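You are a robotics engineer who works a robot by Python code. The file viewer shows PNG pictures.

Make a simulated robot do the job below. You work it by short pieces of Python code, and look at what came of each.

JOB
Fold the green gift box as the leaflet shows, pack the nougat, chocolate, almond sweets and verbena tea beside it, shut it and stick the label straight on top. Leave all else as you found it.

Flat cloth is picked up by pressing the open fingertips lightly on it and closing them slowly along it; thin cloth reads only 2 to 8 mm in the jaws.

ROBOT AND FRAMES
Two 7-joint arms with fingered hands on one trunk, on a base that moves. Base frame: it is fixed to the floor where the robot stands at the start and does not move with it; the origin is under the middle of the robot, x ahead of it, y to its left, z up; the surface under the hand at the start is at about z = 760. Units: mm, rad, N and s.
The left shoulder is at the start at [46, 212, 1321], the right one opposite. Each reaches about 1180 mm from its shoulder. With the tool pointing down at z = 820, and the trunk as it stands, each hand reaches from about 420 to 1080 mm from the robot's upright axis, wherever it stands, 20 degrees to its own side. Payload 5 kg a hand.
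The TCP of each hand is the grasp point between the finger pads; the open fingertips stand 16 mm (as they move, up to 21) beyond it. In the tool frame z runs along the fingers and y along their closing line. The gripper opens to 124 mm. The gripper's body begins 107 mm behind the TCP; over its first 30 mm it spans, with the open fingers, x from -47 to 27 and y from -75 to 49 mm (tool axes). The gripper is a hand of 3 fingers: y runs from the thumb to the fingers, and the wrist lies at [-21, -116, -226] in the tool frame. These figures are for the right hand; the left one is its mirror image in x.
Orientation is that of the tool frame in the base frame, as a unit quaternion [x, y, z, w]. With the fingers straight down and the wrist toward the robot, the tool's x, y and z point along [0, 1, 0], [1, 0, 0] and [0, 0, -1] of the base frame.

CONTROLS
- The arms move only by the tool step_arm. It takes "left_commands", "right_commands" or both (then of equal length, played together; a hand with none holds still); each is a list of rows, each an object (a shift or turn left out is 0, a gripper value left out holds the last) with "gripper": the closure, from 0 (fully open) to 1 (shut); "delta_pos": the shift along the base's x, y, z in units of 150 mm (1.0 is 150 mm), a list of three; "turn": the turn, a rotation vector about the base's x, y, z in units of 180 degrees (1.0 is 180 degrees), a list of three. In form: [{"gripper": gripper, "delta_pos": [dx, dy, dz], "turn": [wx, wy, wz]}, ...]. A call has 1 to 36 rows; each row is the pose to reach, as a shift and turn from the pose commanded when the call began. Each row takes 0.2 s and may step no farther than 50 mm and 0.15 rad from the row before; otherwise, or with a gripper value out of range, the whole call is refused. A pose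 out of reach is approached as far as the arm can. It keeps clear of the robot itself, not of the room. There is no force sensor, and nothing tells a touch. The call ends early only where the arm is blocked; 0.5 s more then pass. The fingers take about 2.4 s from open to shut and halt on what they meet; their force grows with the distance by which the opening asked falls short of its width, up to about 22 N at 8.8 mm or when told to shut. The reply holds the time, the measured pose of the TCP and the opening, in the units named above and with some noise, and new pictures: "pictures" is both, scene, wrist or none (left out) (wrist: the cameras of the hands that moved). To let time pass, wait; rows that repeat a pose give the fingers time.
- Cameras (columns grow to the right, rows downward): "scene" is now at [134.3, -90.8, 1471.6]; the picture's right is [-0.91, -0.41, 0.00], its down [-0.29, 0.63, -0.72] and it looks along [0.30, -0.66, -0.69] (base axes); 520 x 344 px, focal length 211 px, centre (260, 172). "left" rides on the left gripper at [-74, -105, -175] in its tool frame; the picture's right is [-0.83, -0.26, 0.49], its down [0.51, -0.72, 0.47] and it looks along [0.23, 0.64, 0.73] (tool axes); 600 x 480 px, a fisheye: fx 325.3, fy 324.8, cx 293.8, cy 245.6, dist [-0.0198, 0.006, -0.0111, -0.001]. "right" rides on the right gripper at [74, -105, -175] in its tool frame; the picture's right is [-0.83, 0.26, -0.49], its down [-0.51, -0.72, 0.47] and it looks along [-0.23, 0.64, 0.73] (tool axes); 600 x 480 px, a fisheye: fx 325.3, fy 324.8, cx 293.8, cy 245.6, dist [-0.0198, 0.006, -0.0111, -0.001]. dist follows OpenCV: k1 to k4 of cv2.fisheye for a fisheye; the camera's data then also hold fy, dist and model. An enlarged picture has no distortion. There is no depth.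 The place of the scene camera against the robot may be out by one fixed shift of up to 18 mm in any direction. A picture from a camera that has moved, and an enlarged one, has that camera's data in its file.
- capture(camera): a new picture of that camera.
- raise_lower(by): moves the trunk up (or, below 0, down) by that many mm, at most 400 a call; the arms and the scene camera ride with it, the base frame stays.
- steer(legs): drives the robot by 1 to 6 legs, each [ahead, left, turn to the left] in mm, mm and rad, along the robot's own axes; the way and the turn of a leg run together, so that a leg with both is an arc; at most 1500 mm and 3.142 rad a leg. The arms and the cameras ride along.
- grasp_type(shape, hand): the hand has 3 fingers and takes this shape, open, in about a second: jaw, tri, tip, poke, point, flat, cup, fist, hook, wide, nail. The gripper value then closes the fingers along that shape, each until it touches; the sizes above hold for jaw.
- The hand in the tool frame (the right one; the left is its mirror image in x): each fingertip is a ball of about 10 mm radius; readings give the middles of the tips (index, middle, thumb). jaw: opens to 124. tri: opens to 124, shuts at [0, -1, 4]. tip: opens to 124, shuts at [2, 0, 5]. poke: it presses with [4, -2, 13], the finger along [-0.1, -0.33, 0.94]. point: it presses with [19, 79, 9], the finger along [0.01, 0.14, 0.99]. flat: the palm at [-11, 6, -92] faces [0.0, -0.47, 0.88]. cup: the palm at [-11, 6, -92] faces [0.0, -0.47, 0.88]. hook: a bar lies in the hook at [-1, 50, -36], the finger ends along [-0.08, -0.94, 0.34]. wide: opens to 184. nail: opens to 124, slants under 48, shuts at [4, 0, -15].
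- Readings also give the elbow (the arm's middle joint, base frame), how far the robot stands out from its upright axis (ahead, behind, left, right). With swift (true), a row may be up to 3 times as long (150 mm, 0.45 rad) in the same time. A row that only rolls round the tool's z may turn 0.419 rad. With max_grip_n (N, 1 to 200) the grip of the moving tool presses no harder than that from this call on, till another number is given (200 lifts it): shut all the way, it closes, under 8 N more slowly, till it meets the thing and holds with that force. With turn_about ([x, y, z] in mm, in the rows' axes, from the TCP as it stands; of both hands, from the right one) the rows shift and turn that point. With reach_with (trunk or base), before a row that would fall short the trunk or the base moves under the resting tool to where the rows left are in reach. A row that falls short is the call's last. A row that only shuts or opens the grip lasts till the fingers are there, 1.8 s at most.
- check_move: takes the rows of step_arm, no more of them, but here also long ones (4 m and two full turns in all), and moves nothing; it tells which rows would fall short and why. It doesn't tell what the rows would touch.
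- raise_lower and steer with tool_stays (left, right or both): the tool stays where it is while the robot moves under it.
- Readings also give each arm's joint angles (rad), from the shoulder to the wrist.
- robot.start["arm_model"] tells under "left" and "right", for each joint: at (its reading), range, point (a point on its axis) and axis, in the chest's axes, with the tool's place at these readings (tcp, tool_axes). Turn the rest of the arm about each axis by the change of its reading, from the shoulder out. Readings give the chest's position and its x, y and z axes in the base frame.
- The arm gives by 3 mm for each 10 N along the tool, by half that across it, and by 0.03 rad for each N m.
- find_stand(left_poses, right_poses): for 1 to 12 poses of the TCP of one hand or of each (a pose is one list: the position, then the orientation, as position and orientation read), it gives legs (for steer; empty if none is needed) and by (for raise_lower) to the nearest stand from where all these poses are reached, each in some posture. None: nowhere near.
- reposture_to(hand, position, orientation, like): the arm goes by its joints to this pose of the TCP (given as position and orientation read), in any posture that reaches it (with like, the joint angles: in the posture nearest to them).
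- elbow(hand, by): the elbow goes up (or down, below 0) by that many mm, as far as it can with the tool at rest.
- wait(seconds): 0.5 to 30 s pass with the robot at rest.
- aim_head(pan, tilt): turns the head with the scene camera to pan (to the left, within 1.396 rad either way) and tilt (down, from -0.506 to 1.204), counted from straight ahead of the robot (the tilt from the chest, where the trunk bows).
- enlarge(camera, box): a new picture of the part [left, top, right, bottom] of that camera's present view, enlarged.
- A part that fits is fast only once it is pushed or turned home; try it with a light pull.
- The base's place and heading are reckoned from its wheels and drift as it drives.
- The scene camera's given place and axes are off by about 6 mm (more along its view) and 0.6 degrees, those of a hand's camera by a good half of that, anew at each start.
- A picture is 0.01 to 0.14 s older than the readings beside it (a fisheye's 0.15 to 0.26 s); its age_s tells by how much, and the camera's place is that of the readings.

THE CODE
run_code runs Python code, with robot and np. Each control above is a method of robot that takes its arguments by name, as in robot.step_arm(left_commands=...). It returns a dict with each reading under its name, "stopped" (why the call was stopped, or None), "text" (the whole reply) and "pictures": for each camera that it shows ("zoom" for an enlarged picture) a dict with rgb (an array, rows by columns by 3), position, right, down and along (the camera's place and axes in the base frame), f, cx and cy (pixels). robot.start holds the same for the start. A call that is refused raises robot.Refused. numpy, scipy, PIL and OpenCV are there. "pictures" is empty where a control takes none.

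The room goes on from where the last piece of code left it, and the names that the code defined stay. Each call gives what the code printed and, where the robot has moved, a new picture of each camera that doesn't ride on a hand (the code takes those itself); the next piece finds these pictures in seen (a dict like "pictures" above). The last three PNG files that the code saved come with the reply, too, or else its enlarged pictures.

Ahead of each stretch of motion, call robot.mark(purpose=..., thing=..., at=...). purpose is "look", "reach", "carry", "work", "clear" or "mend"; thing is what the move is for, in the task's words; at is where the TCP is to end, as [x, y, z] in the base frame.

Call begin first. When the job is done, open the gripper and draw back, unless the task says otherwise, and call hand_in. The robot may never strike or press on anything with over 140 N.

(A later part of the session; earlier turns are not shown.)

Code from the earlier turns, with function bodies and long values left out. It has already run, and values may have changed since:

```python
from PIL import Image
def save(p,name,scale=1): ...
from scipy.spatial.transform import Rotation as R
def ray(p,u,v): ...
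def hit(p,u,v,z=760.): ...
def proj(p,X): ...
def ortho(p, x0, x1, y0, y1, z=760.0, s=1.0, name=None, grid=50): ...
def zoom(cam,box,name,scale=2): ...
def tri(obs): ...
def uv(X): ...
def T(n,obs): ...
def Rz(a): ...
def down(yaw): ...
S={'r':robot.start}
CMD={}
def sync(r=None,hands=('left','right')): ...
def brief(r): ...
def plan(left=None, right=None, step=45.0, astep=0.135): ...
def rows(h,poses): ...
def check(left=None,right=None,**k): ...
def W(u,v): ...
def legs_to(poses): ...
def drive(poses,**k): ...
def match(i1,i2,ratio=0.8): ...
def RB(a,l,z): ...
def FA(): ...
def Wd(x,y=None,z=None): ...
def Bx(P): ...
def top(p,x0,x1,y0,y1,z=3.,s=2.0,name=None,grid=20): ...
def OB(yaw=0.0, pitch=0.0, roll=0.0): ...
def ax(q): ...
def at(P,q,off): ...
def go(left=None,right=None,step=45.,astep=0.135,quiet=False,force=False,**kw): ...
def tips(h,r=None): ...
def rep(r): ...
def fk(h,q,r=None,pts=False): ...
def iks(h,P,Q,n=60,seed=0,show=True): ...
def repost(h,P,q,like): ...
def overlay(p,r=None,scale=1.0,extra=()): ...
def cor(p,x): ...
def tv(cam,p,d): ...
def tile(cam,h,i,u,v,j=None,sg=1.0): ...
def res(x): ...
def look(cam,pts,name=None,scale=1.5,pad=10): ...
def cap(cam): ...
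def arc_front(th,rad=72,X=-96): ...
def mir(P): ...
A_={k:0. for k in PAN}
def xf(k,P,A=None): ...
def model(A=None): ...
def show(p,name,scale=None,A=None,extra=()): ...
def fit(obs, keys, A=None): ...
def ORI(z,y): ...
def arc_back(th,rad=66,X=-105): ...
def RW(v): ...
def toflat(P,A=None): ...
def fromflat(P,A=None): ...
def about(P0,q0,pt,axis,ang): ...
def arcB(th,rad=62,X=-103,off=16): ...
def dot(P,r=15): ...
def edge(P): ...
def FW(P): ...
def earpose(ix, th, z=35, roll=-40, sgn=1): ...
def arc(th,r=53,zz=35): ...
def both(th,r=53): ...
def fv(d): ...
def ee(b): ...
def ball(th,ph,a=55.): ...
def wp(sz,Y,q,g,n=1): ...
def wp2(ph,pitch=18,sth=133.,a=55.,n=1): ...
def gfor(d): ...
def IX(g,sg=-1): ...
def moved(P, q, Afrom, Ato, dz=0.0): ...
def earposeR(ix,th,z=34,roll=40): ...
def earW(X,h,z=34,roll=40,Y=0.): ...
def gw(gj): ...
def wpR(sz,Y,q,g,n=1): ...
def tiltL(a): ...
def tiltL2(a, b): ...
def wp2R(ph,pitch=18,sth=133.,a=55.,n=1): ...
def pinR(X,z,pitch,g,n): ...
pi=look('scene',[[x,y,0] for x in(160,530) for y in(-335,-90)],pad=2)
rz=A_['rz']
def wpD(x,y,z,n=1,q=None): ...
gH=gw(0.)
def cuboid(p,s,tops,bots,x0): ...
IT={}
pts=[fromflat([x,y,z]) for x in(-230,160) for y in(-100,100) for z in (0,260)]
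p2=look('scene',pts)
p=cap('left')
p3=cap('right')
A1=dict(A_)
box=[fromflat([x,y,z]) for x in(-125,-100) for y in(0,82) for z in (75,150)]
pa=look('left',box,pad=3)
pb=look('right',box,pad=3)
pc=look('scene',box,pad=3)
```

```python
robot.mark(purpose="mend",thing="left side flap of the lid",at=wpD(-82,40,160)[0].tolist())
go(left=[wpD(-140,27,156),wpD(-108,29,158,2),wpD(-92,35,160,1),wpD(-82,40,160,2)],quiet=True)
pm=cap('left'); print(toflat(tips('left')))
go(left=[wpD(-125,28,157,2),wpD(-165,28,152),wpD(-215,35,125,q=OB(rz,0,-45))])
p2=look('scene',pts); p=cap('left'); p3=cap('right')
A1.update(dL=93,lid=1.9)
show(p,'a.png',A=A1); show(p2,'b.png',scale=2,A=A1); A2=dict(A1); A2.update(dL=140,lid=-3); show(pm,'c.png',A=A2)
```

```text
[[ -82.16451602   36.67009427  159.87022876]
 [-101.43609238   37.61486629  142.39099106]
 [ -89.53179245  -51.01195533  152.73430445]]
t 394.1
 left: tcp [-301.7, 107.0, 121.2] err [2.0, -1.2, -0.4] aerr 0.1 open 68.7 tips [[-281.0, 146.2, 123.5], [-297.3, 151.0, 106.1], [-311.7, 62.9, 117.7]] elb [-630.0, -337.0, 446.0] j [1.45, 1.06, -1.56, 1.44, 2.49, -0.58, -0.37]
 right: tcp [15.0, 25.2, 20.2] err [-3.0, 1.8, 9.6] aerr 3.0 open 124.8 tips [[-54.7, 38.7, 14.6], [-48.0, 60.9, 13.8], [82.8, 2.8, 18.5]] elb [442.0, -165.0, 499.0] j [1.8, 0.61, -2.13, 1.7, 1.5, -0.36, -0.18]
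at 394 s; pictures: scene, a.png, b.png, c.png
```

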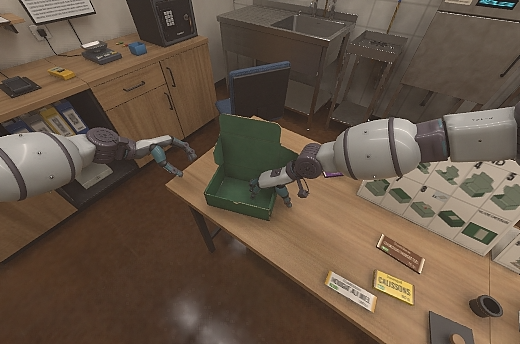

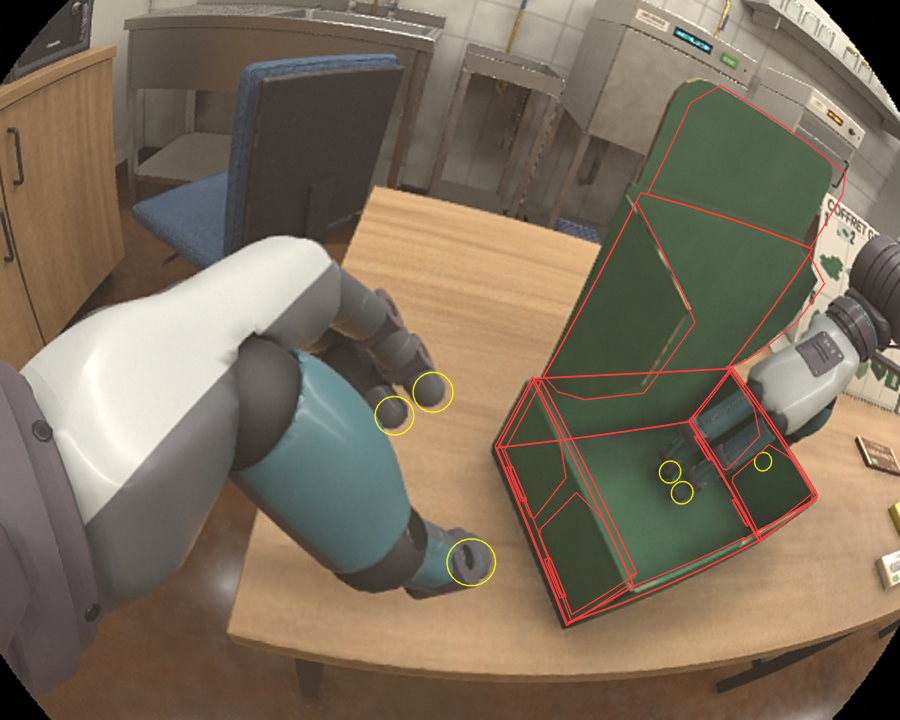

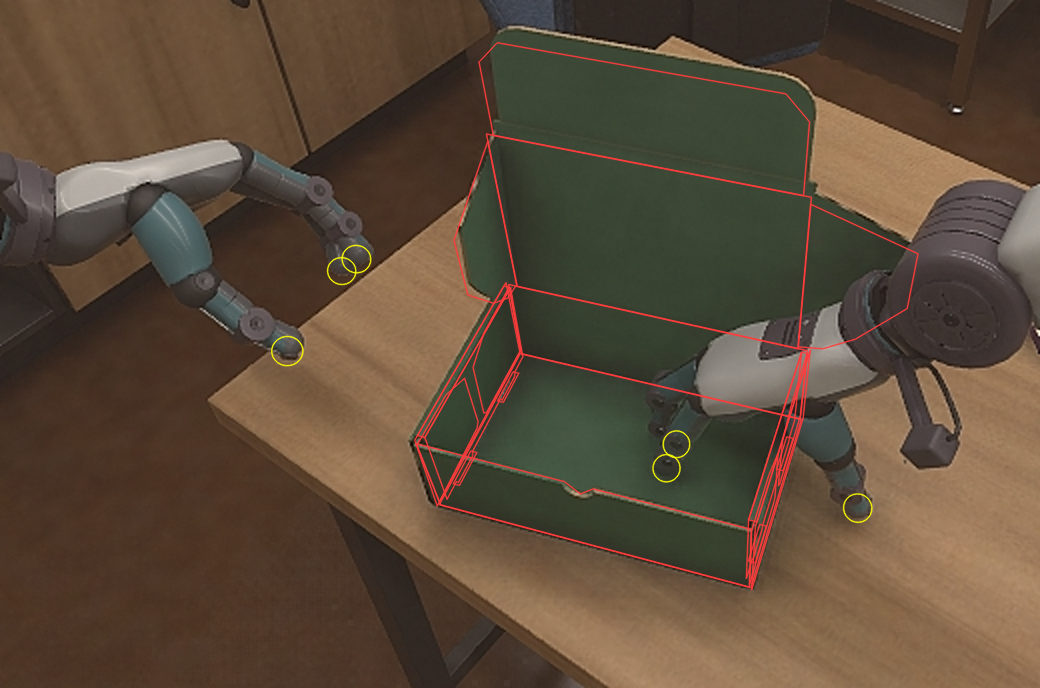

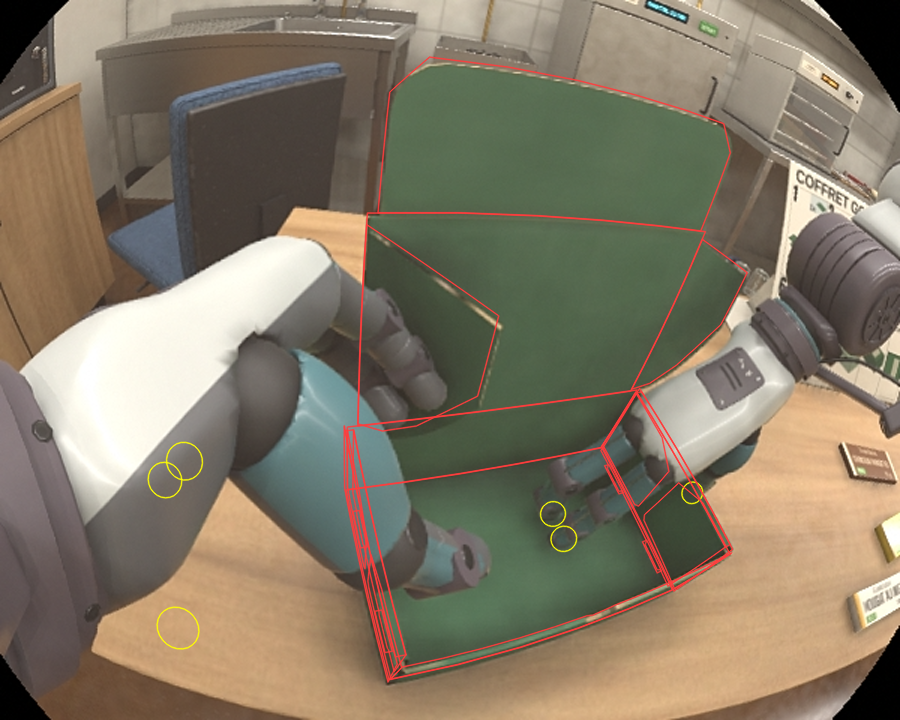

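```python
A_.update(dL=92,B=89,lid=-1.5)
def gop(o): return float(np.clip(1-o/184.,0,1))
def ipose(k,z): x=IT[k]; return Wd([x[0],x[1],z]),OB(x[2])
def showit(p,name,keys,scale=None):
    ex=[]
    for k in keys:
        cx,cy,a,L,Wi,H=IT[k][:6]; z0=IT[k][6] if len(IT[k])>6 else 1; Rr=R.from_rotvec([0,0,np.radians(a)])
        ex.append(np.array([np.array([cx,cy,z0+H])+Rr.apply([sx*L/2,sy*Wi/2,0]) for sx,sy in[(-1,-1),(1,-1),(1,1),(-1,1),(-1,-1)]]))
    show(p,name,scale=scale,extra=ex)
PR0,qR0=CMD['right'][:2]
robot.mark(purpose="reach",thing="nougat",at=ipose('nougat',16)[0].tolist())
go(right=[(PR0+[0,0,25],qR0,gH),(PR0+[0,0,108],qR0,gH),(Wd([130,-150,130]),OB(20),gop(90)),ipose('nougat',75)+(gop(68),),ipose('nougat',50)+(gop(68),2)])
p3=cap('right'); showit(p3,'a.png',['nougat','calissons','chocolate'])
pi=look('scene',[[x,y,0] for x in(160,530) for y in(-335,-90)],pad=10); showit(pi,'b.png',['nougat','calissons','chocolate'],scale=2)
```

```text
NOT MOVED 19 rows: right hand would fall short: row 12, 13, 14, 15, 16, 17, 18, 19 (row 12: joint 4 at its end (1 is at the shoulder); short by 10.0 mm and 0.052 rad; the last pose is in reach with the trunk moved by 50.0 mm; with reach_with the robot looks for a place from which the rows are in reach)
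right fingertips at the last pose, as now bent (base frame): [[723.0, -637.0, 806.0], [729.0, -613.0, 805.0], [861.0, -667.0, 807.0]]
Traceback (most recent call last):
  File "code132", line 12, in <module>
    go(right=[(PR0+[0,0,25],qR0,gH),(PR0+[0,0,108],qR0,gH),(Wd([130,-150,130]),OB(20),gop(90)),ipose('nougat',75)+(gop(68),),ipose('nougat',50)+(gop(68),2)])
    ~~^^^^^^^^^^^^^^^^^^^^^^^^^^^^^^^^^^^^^^^^^^^^^^^^^^^^^^^^^^^^^^^^^^^^^^^^^^^^^^^^^^^^^^^^^^^^^^^^^^^^^^^^^^^^^^^^^^^^^^^^^^^^^^^^^^^^^^^^^^^^^^^^^^^^^^^
  File "code34", line 8, in go
    print('NOT MOVED',n,'rows:',c['text']); raise RuntimeError('reach')
                                            ^^^^^^^^^^^^^^^^^^^^^^^^^^^
RuntimeError: reach
at 394 s; pictures: scene
```

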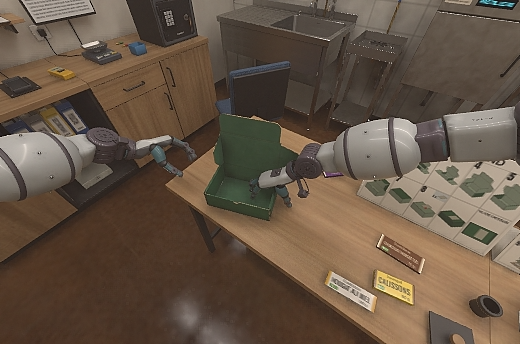

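```python
W1=[(PR0+[0,0,25],qR0,gH),(PR0+[0,0,102],qR0,gH),(Wd([120,-70,105]),OB(35),gop(110)),(Wd([190,-190,65]),OB(-5),gop(80)),ipose('nougat',42)+(gop(68),)]
check(right=W1+[ipose('nougat',16)+(0.7,),ipose('nougat',45)+(0.7,),(Wd([100,-150,110]),OB(-22),.7),(FW([0,0,115]),OB(rz),.7),(FW([0,0,20]),OB(rz),.7)],step=60,astep=0.2)
```

```text
right hand would fall short: row 13, 14, 16, 17 (row 13: joint 4 at its end (1 is at the shoulder); short by 6.0 mm and 0.017 rad; another posture of the arm reaches the last pose; with reach_with the robot looks for a place from which the rows are in reach)
right fingertips at the last pose, as now bent (base frame): [[484.0, -1050.0, 776.0], [484.0, -1026.0, 775.0], [625.0, -1045.0, 777.0]]
at 394 s; pictures: scene
```

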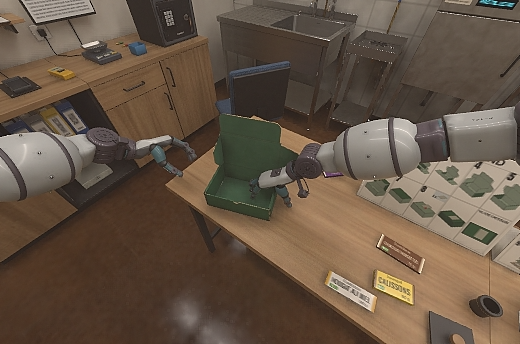

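```python
robot.mark(purpose="reach",thing="nougat",at=ipose('nougat',16)[0].tolist())
go(right=[(PR0+[0,0,40],qR0,gH)],quiet=True)
r=robot.raise_lower(by=55); S['r']=r; sync(r); rep(r); print(r['stopped'],r['chest position'],r['chest axes'],r['trunk travel left (down, up)'])
PR0,qR0=CMD['right'][:2]
W1=[(PR0+[0,0,12]+fv([8,-8,0]),qR0,gH),(Wd([120,-70,110]),OB(35),gop(110)),(Wd([190,-190,80]),OB(-5),gop(80)),ipose('nougat',48)+(gop(68),2)]
check(right=W1+[ipose('nougat',16)+(0.7,),ipose('nougat',45)+(0.7,),(Wd([100,-150,110]),OB(-22),.7),(FW([0,0,115]),OB(rz),.7),(FW([0,0,20]),OB(rz),.7)],step=60,astep=0.2)
```

```text
t 396.7
 left: tcp [-304.2, 108.1, 173.7] err [0.0, 0.0, 0.0] aerr 0.0 open 68.7 tips [[-283.6, 147.3, 175.9], [-299.9, 152.1, 158.5], [-314.1, 64.0, 170.3]] elb [-566.0, -393.0, 366.0] j [0.78, 0.84, -0.7, 1.31, 1.86, -0.93, -0.11]
 right: tcp [18.4, 23.6, 103.0] err [0.0, 0.0, 0.0] aerr 0.0 open 124.3 tips [[-51.0, 36.9, 94.1], [-42.7, 58.8, 93.4], [86.1, 1.2, 104.7]] elb [458.0, -259.0, 419.0] j [1.17, 0.66, -1.42, 1.62, 1.34, -0.88, -0.37]
None [1199.7, -800.3, 1379.3] [[-0.9573, -0.2584, -0.1299], [0.2606, -0.9655, 0.0004], [-0.1255, -0.0335, 0.9915]] [-561.0, 2.0]
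every row is in reach
right fingertips at the last pose, as now bent (base frame): [[484.0, -1050.0, 778.0], [485.0, -1026.0, 777.0], [625.0, -1045.0, 780.0]]
at 397 s; pictures: scene
```

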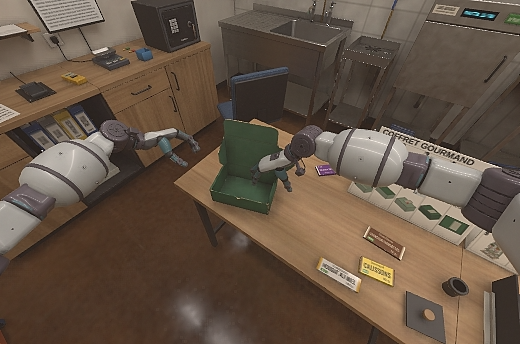

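```python
go(right=W1)
p3=cap('right'); showit(p3,'a.png',['nougat','calissons','chocolate'])
pi=look('scene',[[x,y,0] for x in(160,530) for y in(-335,-90)],pad=10); showit(pi,'b.png',['nougat','calissons','chocolate'],scale=2)
p2=look('scene',pts); show(p2,'c.png',scale=2)
```

```text
t 401.1
 left: tcp [-303.4, 107.4, 175.4] err [0.9, -0.6, 1.7] aerr 0.2 open 68.7 tips [[-282.7, 146.6, 177.6], [-299.0, 151.4, 160.3], [-313.3, 63.3, 171.9]] elb [-568.0, -390.0, 364.0] j [0.78, 0.84, -0.7, 1.3, 1.86, -0.93, -0.12]
 right: tcp [235.2, -277.9, 50.6] err [-1.1, -0.7, 2.6] aerr 0.3 open 68.6 tips [[250.7, -235.5, 45.9], [270.1, -247.3, 47.8], [212.3, -316.8, 46.1]] elb [604.0, -538.0, 370.0] j [0.36, 1.08, -1.18, 2.39, -0.05, -1.59, 1.85]
at 401 s; pictures: scene, a.png, b.png, c.png
```

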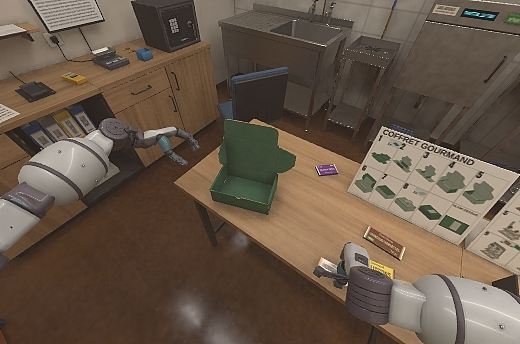

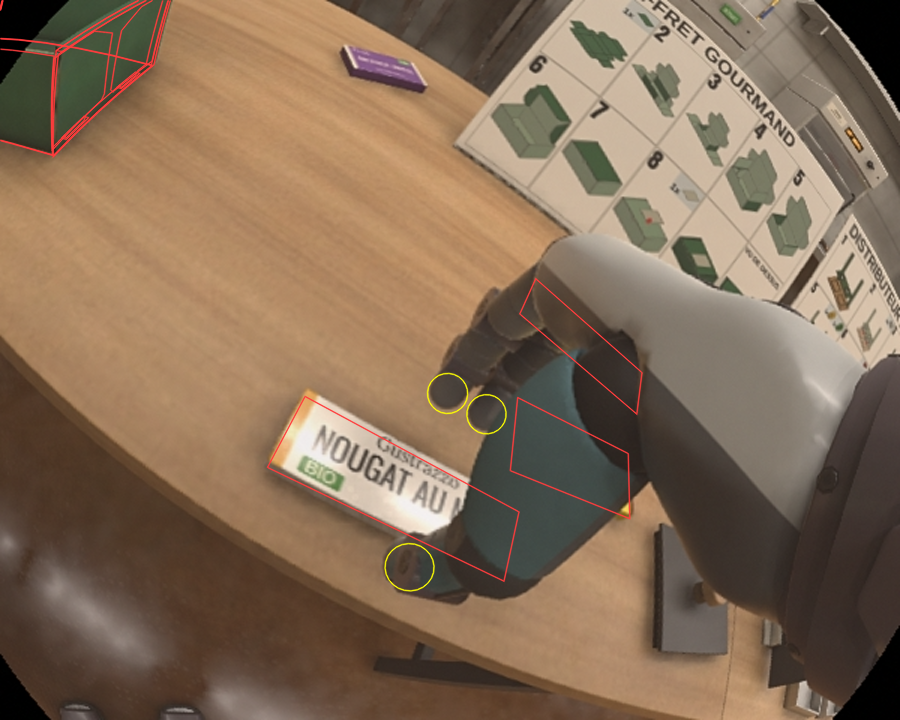

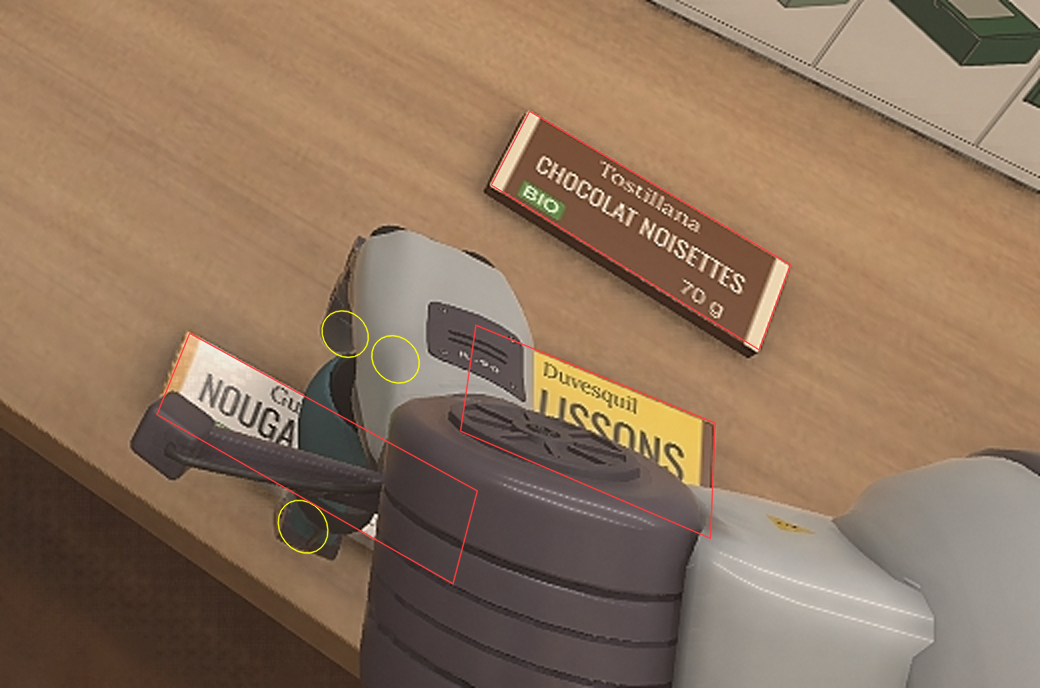

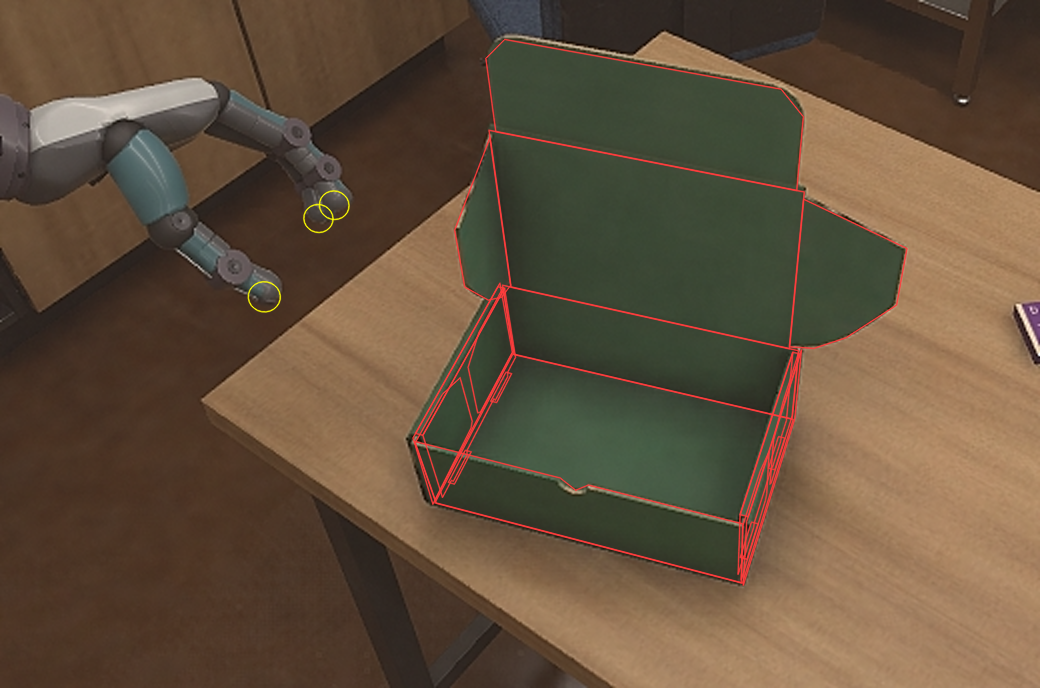

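```python
def pick(k,z=15.5,o0=None,squeeze=14):
    w=IT[k][4]; o0=o0 or w+22
    go(right=[ipose(k,z+8)+(gop(o0),2),ipose(k,z)+(gop(o0),2),(None,None,gop(w-squeeze),1),(None,None,None,3)],max_grip_n=10,quiet=True)
    r=S['r']; print('grip',r['right_opening'],Bx(np.array(r['right_position'])).round(1),tips('right').round(1).tolist())
pick('nougat')
robot.mark(purpose="carry",thing="nougat",at=FW([0,0,19]).tolist())
go(right=[ipose('nougat',28)+(None,2),(Wd([205,-240,62]),OB(-29),None,2)])
p3=cap('right'); show(p3,'a.png')
```

```text
grip 39.1 [ 236.  -277.8   18.7] [[243.1, -249.5, 13.9], [264.7, -261.3, 13.1], [219.5, -305.0, 14.7]]
t 405.2
 left: tcp [-304.1, 109.4, 174.9] err [0.1, 1.3, 1.2] aerr 0.2 open 68.7 tips [[-283.4, 148.5, 177.2], [-299.6, 153.4, 159.8], [-314.1, 65.3, 171.4]] elb [-569.0, -392.0, 367.0] j [0.78, 0.84, -0.71, 1.3, 1.86, -0.93, -0.12]
 right: tcp [203.7, -240.7, 66.5] err [-1.3, -0.7, 4.5] aerr 0.4 open 39.2 tips [[210.0, -212.2, 61.6], [231.9, -223.5, 60.9], [187.8, -268.3, 62.6]] elb [578.0, -508.0, 348.0] j [0.43, 0.99, -1.16, 2.36, 0.01, -1.64, 1.76]
at 405 s; pictures: scene, a.png
```

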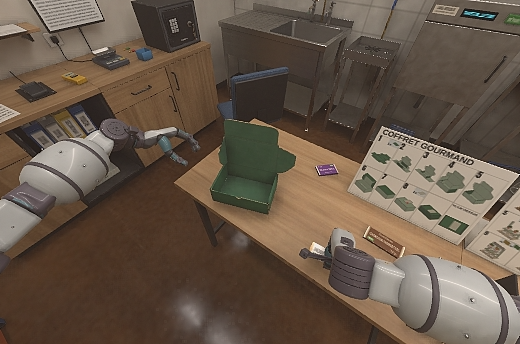

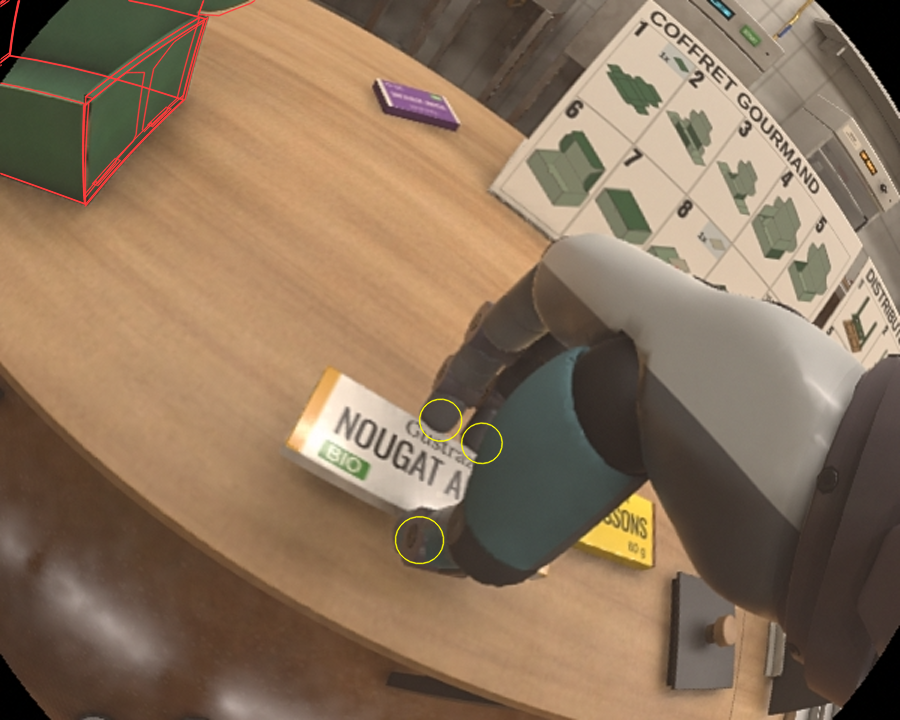

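```python
qB=OB(rz)
go(right=[(FW([215,-135,115]),OB(rz-5),None),(FW([60,-35,122]),qB,None),(FW([5,-3,112]),qB,None),(FW([0,0,60]),qB,None,2),(FW([0,0,32]),qB,None,2)])
p3=cap('right'); show(p3,'a.png'); p=cap('left'); show(p,'b.png'); p2=look('scene',pts); show(p2,'c.png',scale=2); print(toflat(Bx(np.array(S['r']['right_position']))))
```

```text
t 408.6
 left: tcp [-303.8, 109.2, 175.2] err [0.4, 1.1, 1.5] aerr 0.2 open 68.7 tips [[-283.1, 148.4, 177.5], [-299.4, 153.2, 160.1], [-313.8, 65.1, 171.7]] elb [-569.0, -391.0, 366.0] j [0.78, 0.84, -0.71, 1.3, 1.86, -0.93, -0.12]
 right: tcp [-85.9, 54.1, 34.7] err [0.4, 0.5, 2.7] aerr 0.4 open 28.2 tips [[-87.5, 79.4, 30.5], [-63.6, 72.9, 29.7], [-92.8, 30.5, 30.5]] elb [282.0, -290.0, 274.0] j [0.85, 0.26, -1.2, 1.52, 0.12, -1.48, 1.4]
[ 0.22350839  0.58731439 34.7       ]
at 409 s; pictures: scene, a.png, b.png, c.png
```

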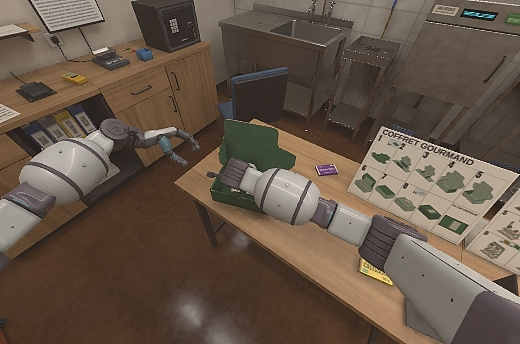

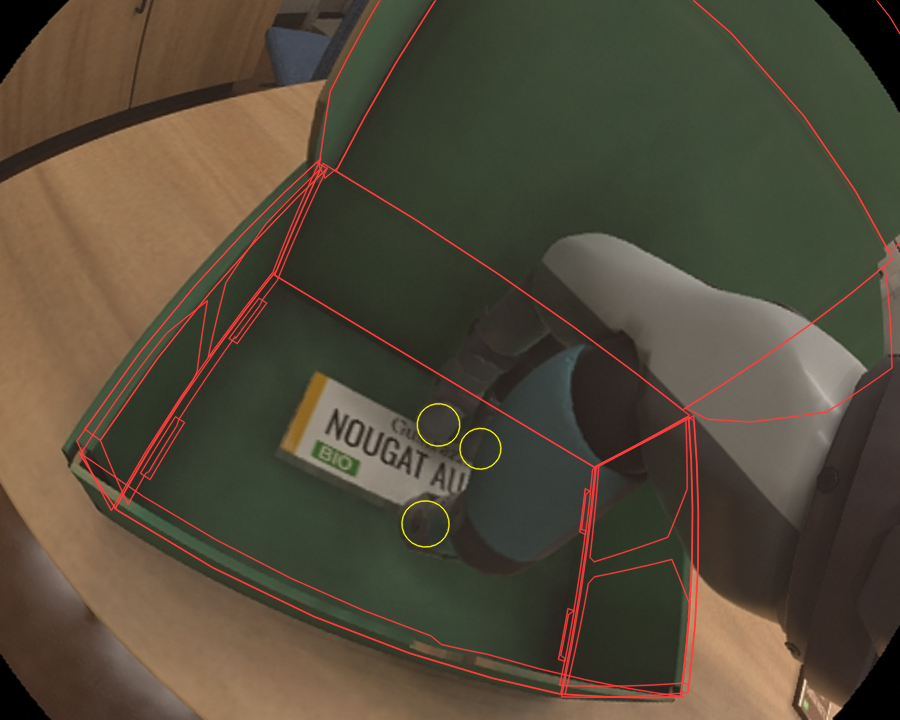

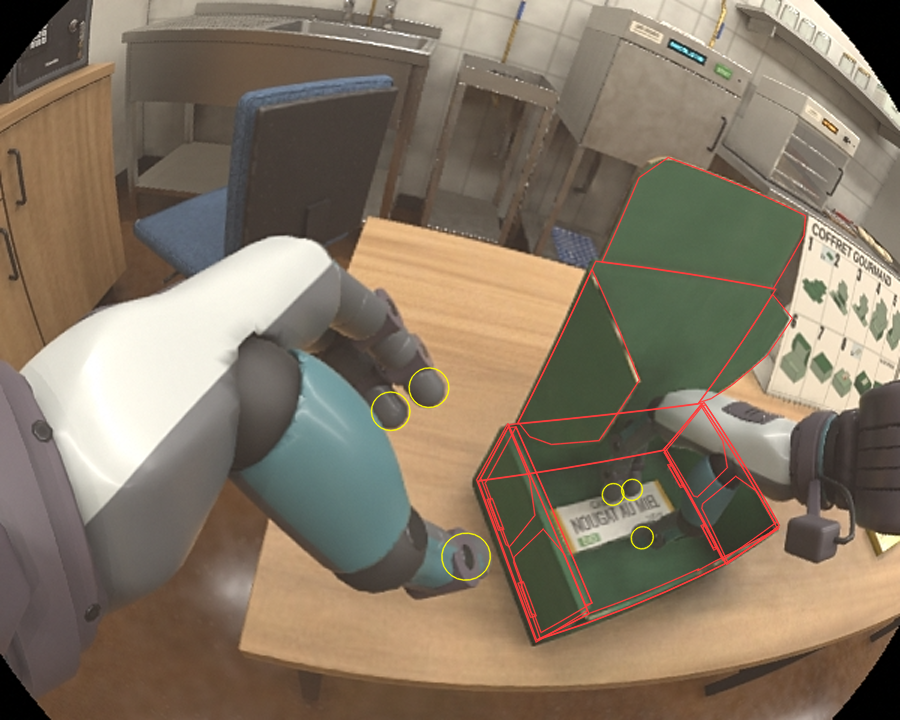

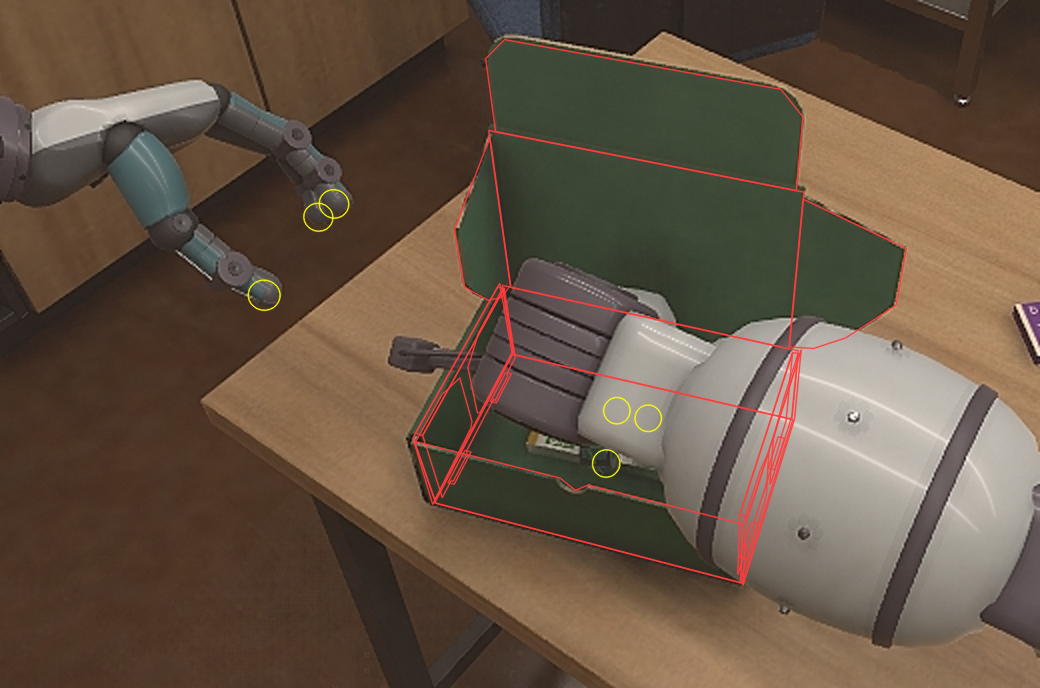

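```python
for px3,pxl in [((317,373),(557,509)),((283,449),(573,553))]:
    print(toflat(Bx(tri([(p3,(px3[0]+.5)/1.5-.5,(px3[1]+.5)/1.5-.5),(p,(pxl[0]+.5)/1.5-.5,(pxl[1]+.5)/1.5-.5)]))) if False else [toflat(Bx(hit(q,(a[0]+.5)/1.5-.5,(a[1]+.5)/1.5-.5,760+14.5))).round(1) for q,a in((p3,px3),(p,pxl))])
pa=look('left',[fromflat([x,y,z]) for x in(-75,75) for y in(-50,70) for z in (0,90)],pad=3); Image.fromarray(pa['rgb']).resize((900,900)).save('a.png')
print(S['r']['right_fingertips'])
```

```text
[array([-68.7,  26.3,  14.5]), array([-60.5,  28.6,  14.5])]
[array([-66.1, -16.8,  14.5]), array([-63.4, -15.1,  14.5])]
[[8.8, 23.8, 4.2], [-16.0, 24.4, 5.0], [-0.1, -24.6, 4.2]]
at 409 s; pictures: a.png
```

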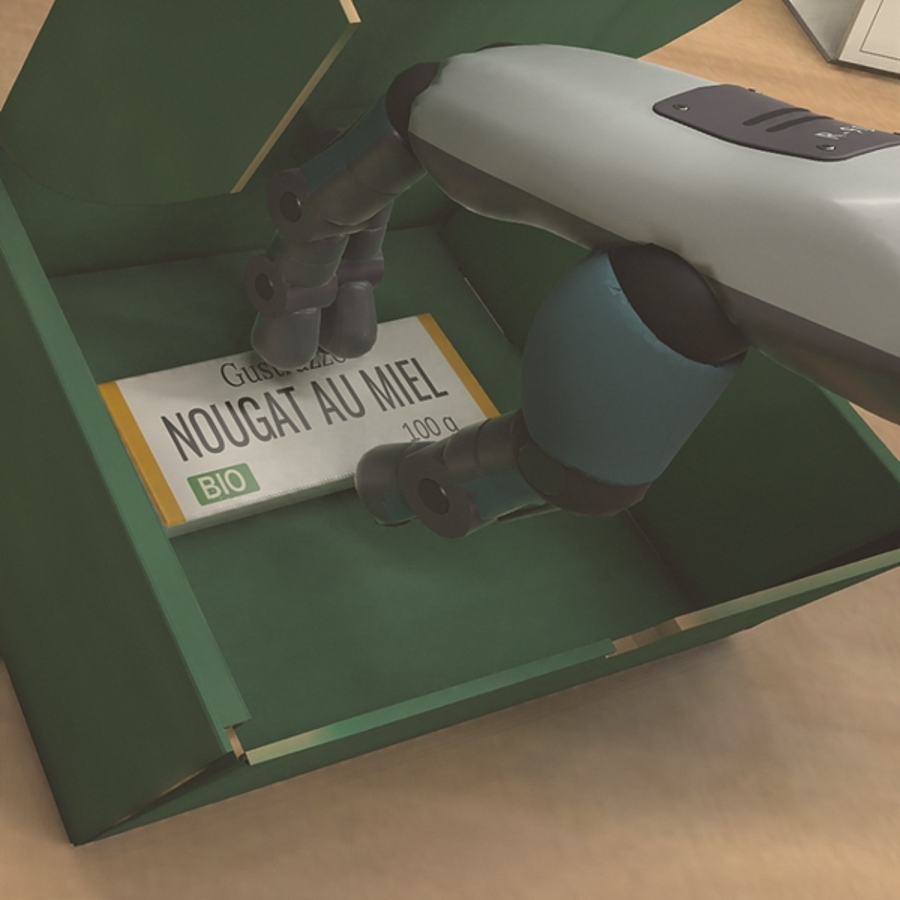

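```python
IT['nougat_in']=np.array([*fromflat([2,5,0])[:2],rz,137,44,10.5,4])
robot.mark(purpose="clear",thing="nougat",at=FW([5,-5,112]).tolist())
go(right=[(FW([0,0,70]),qB,gop(40),2),(FW([10,-10,112]),qB,gop(60)),(FW([130,-50,122]),OB(rz-6),gop(100)),(Wd([250,-110,105]),OB(-30),gop(124))],quiet=True)
r=robot.grasp_type(shape='nail',hand='right'); S['r']=r; print(r['right_fingertips'],r['right_opening'])
robot.mark(purpose="reach",thing="chocolate",at=ipose('chocolate',8)[0].tolist())
go(right=[ipose('chocolate',55)+(1-66/124,5),ipose('chocolate',36)+(1-66/124,2)]); print(S['r']['right_fingertips'])
p3=cap('right'); showit(p3,'a.png',['calissons','chocolate'])
c=tips('right'); pa=look('right',[c[0]+[x,y,z] for x in(-20,20) for y in (-20,20) for z in(-20,20)]+[c[2]+[x,y,z] for x in(-20,20) for y in (-20,20) for z in(-20,20)],pad=3); show(pa,'b.png')
pl=look('left',[c[0]+[x,y,z] for x in(-20,20) for y in (-20,20) for z in(-20,40)]+[c[2]+[x,y,z] for x in(-20,20) for y in (-20,20) for z in(-20,40)],pad=3); show(pl,'c.png')
```

```text
[[-0.2, 71.0, 2.1], [-13.4, -4.5, -51.8], [0.3, -73.2, 2.8]] 111.0
t 414.8
 left: tcp [-305.2, 108.6, 175.1] err [-1.0, 0.6, 1.4] aerr 0.2 open 68.7 tips [[-284.5, 147.8, 177.4], [-300.7, 152.6, 160.0], [-315.2, 64.6, 171.6]] elb [-567.0, -388.0, 364.0] j [0.78, 0.83, -0.71, 1.29, 1.86, -0.93, -0.12]
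 right: tcp [427.1, -166.0, 38.5] err [-1.1, 0.3, 2.5] aerr 0.2 open 68.4 tips [[447.9, -139.3, 38.8], [434.8, -177.0, 101.1], [404.4, -194.1, 36.1]] elb [647.0, -552.0, 467.0] j [0.37, 1.29, -0.98, 2.09, 0.23, -1.21, 1.8]
[[0.6, 33.8, -0.4], [-12.9, -3.9, -62.6], [0.1, -36.1, 2.5]]
at 415 s; pictures: scene, a.png, b.png, c.png
```

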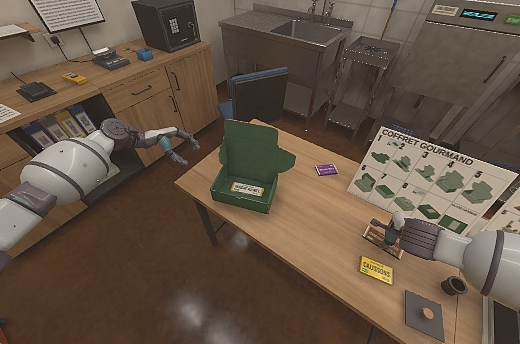

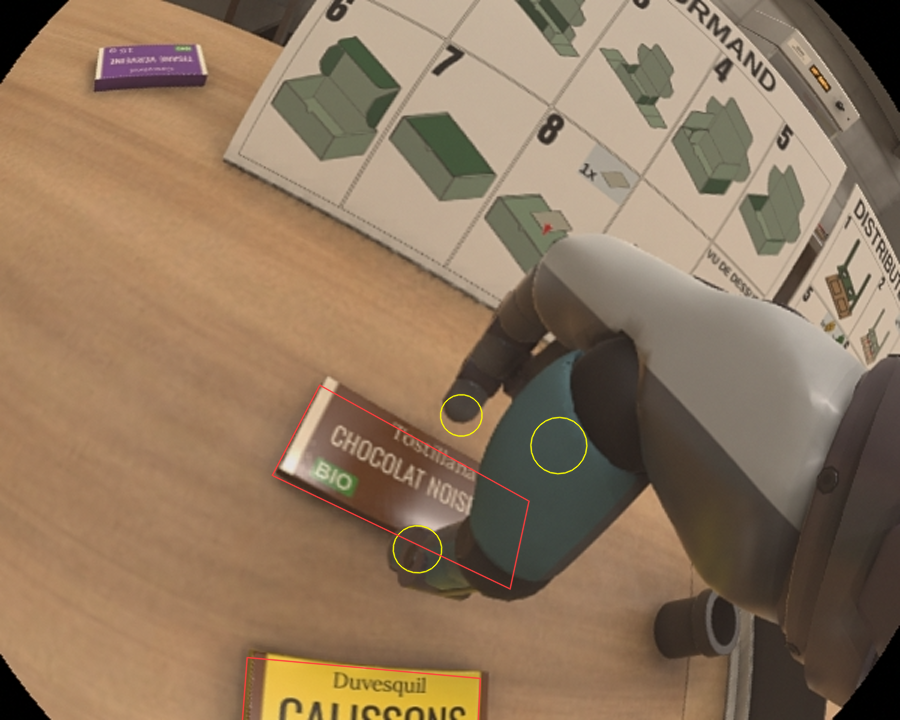

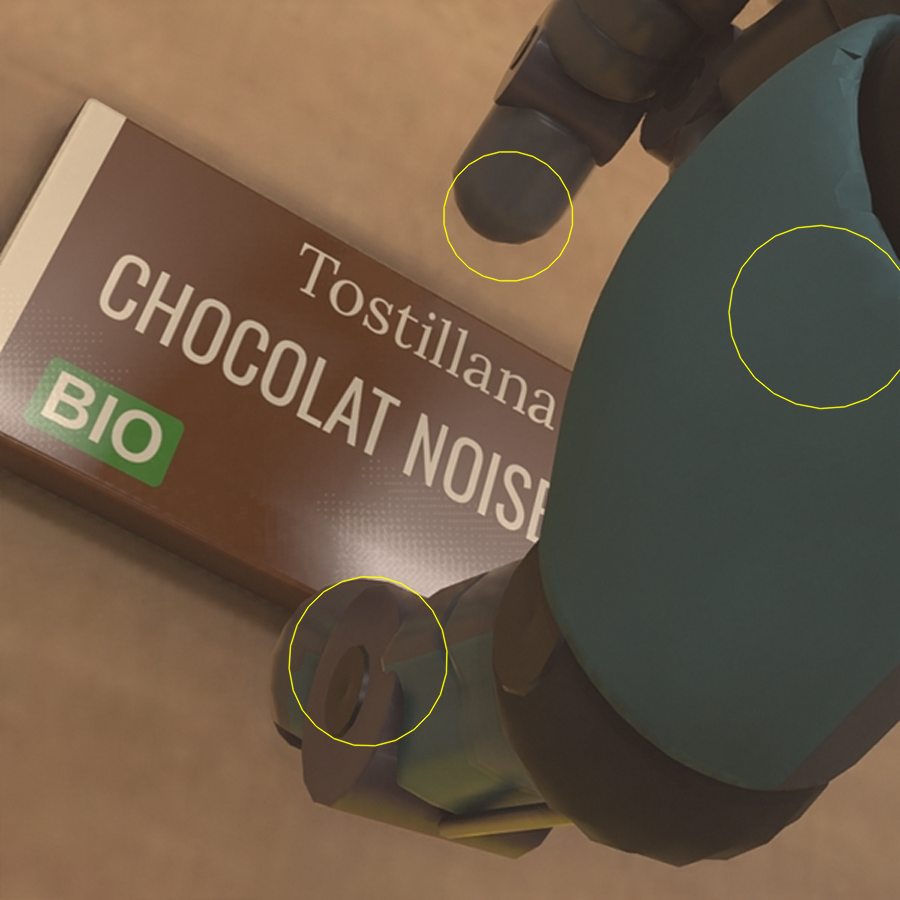

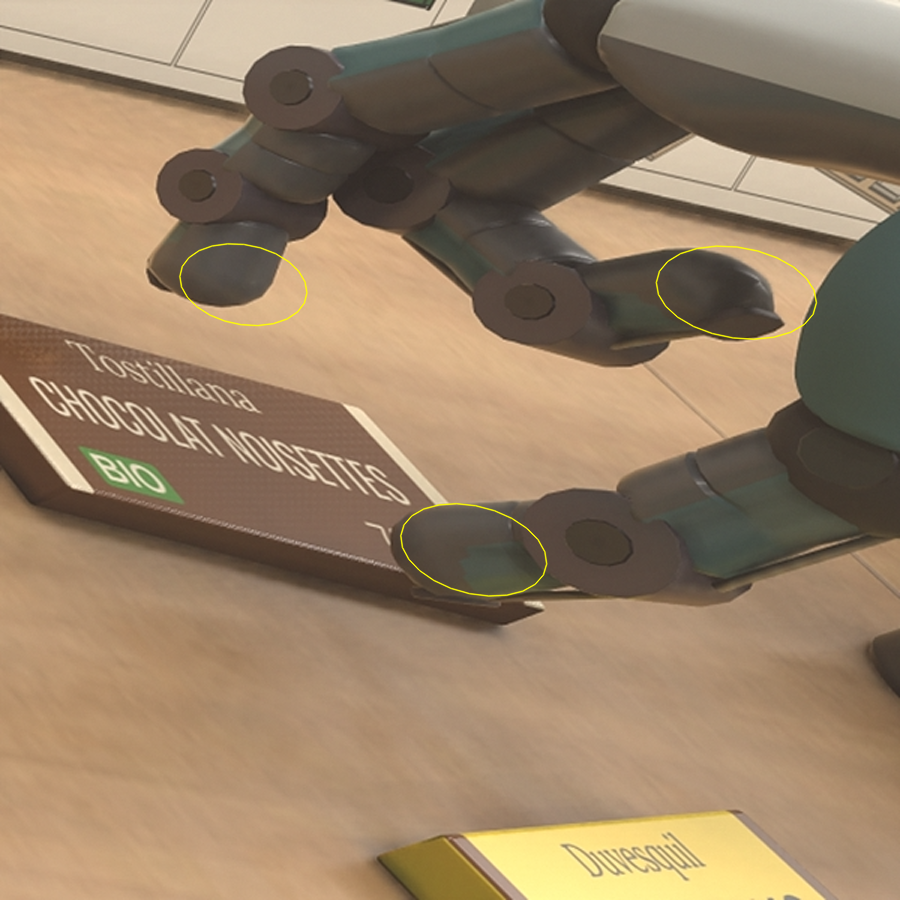

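```python
pa=look('right',[c[0]+[x,y,z] for x in(-20,20) for y in (-20,20) for z in(-20,20)]+[c[2]+[x,y,z] for x in(-20,20) for y in (-20,20) for z in(-20,20)],pad=3); show(pa,'b.png')
pl=look('left',[c[0]+[x,y,z] for x in(-20,20) for y in (-20,20) for z in(-20,40)]+[c[2]+[x,y,z] for x in(-20,20) for y in (-20,20) for z in(-20,40)],pad=3); show(pl,'c.png')
ps=look('scene',[c[0]+[x,y,z] for x in(-30,30) for y in (-30,30) for z in(-20,40)]+[c[2]+[x,y,z] for x in(-30,30) for y in (-30,30) for z in(-20,40)],pad=3); show(ps,'a.png',scale=2)
cm=robot.check_move(right_commands=[{"delta_pos":[0,0,0]}]); print(cm['text'])
```

```text
every row is in reach
right fingertips at the last pose, as now bent (base frame): [[606.0, -477.0, 799.0], [646.0, -479.0, 861.0], [670.0, -504.0, 796.0]]
at 415 s; pictures: scene, b.png, c.png, a.png
```

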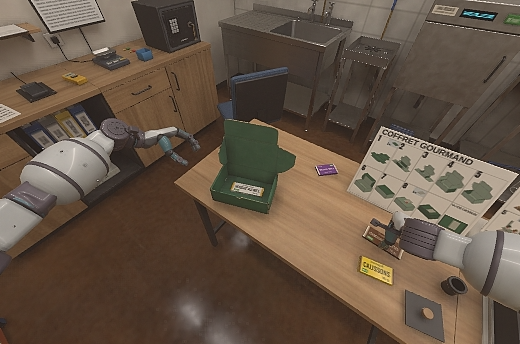

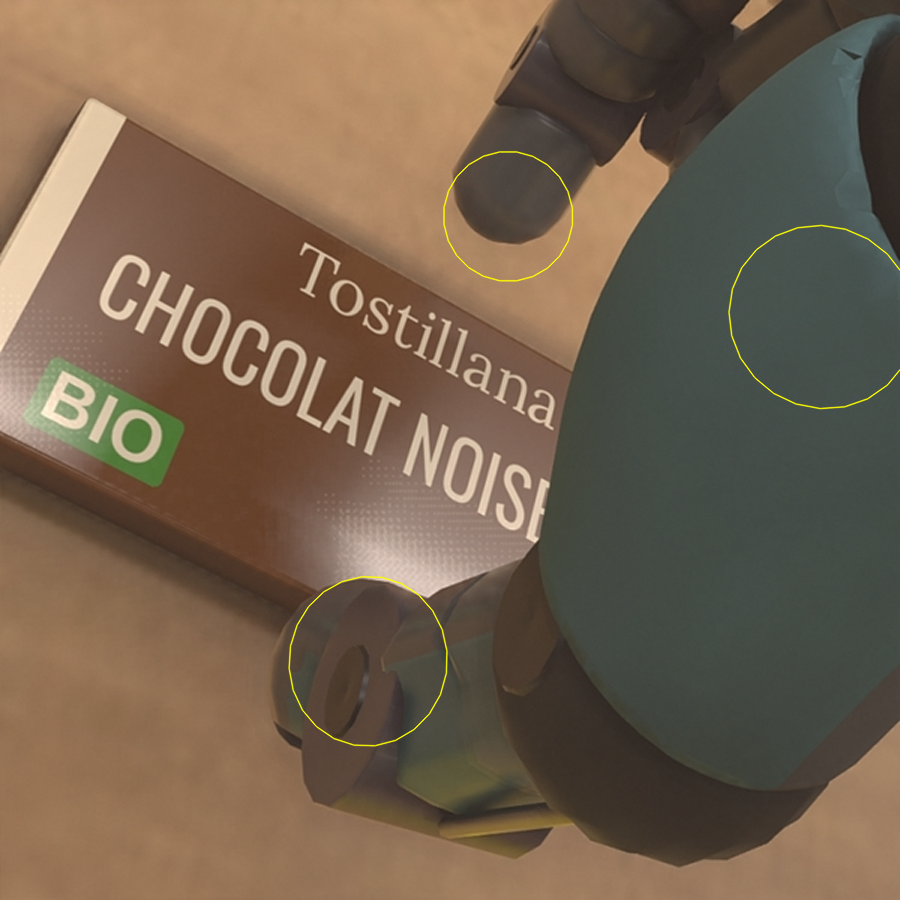

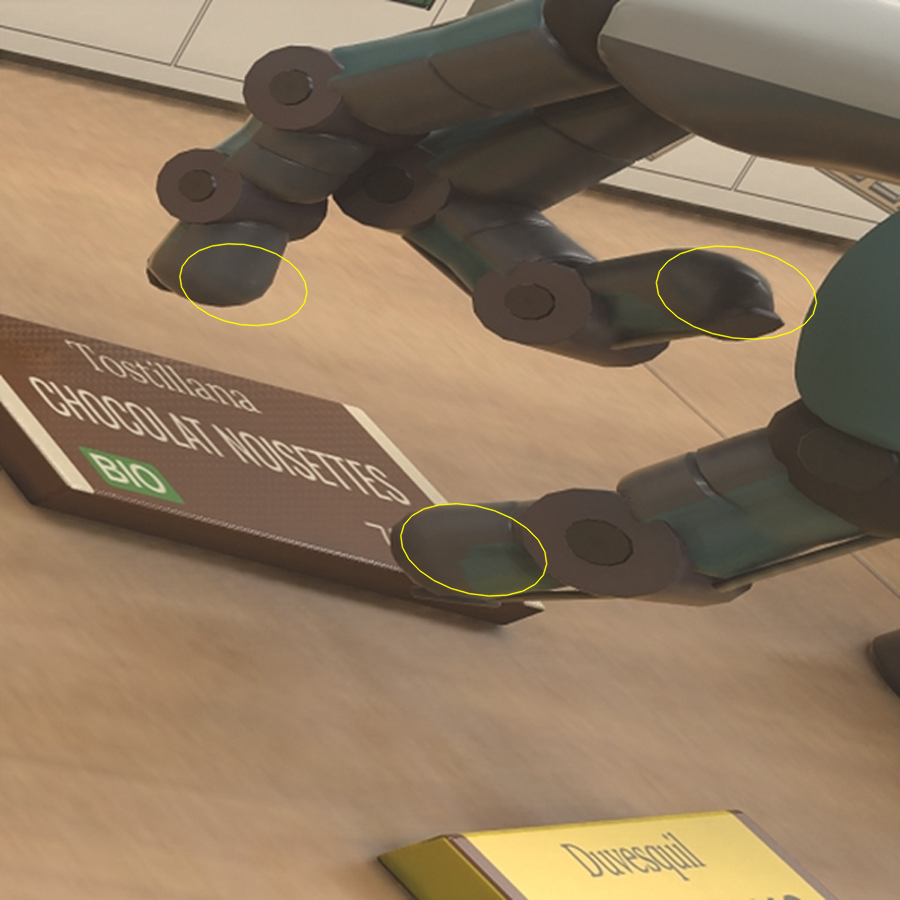

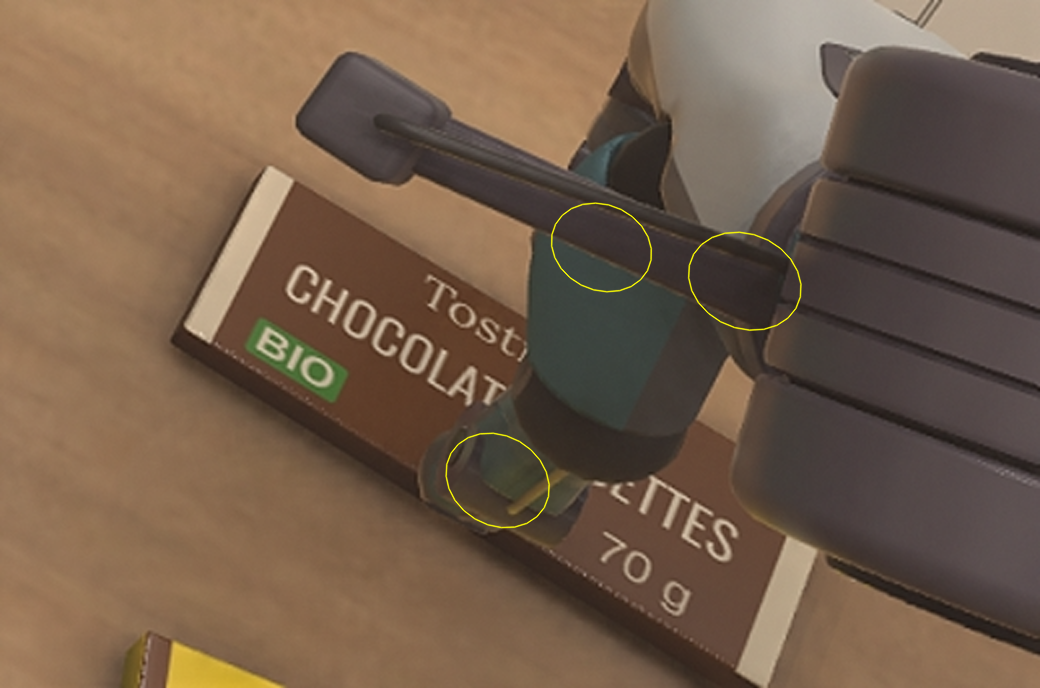

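```python
def H_(p,px,s,z): return Bx(hit(p,(px[0]+.5)/s-.5,(px[1]+.5)/s-.5,760+z))
x=IT['chocolate']; Rr=R.from_rotvec([0,0,np.radians(x[2])])
loc=lambda P: Rr.inv().apply(P-[x[0],x[1],0]).round(1)
print('hand',loc(H_(pa,(91,98),1.5,9.4)),loc(H_(pa,(570,370),1.5,9.4)),loc(H_(pa,(0,433),1.5,9.4)),loc(H_(pa,(305,595),1.5,9.4)))
print('scene',loc(H_(ps,(270,166),2,9.4)),loc(H_(ps,(185,325),2,9.4)),loc(H_(ps,(172,340),2,1)),loc(H_(ps,(760,684),2,9.4)))
X,res=tri([(pa,91/1.5,98/1.5),(ps,270/2,166/2)]); print(loc(Bx(X)),res)
X,res=tri([(pa,511/1.5,186/1.5),(pl,220/1.5,266/1.5)]); print('index',loc(Bx(X)),res,loc(c[0]),loc(c[2]))
```

```text
hand [-64.   33.6   9.4] [30.2 33.7  9.4] [-52.4 -21.4   9.4] [ -2.6 -22.6   9.4]
scene [-66.   26.6   9.4] [-66.4 -27.2   9.4] [-66.4 -27.2   1. ] [ 65.1 -28.4   9.4]
[-59.7  74.9 -54.5] [array([1.3, 3. ]), array([-1. , -1.9])]
index [-2.2 38.9 38.3] [array([-0.2,  0.5]), array([-0.1, -0.3])] [-1.6 33.3 38.8] [ -1.2 -36.6  36.1]
at 415 s; pictures: none, as the robot has not moved
```

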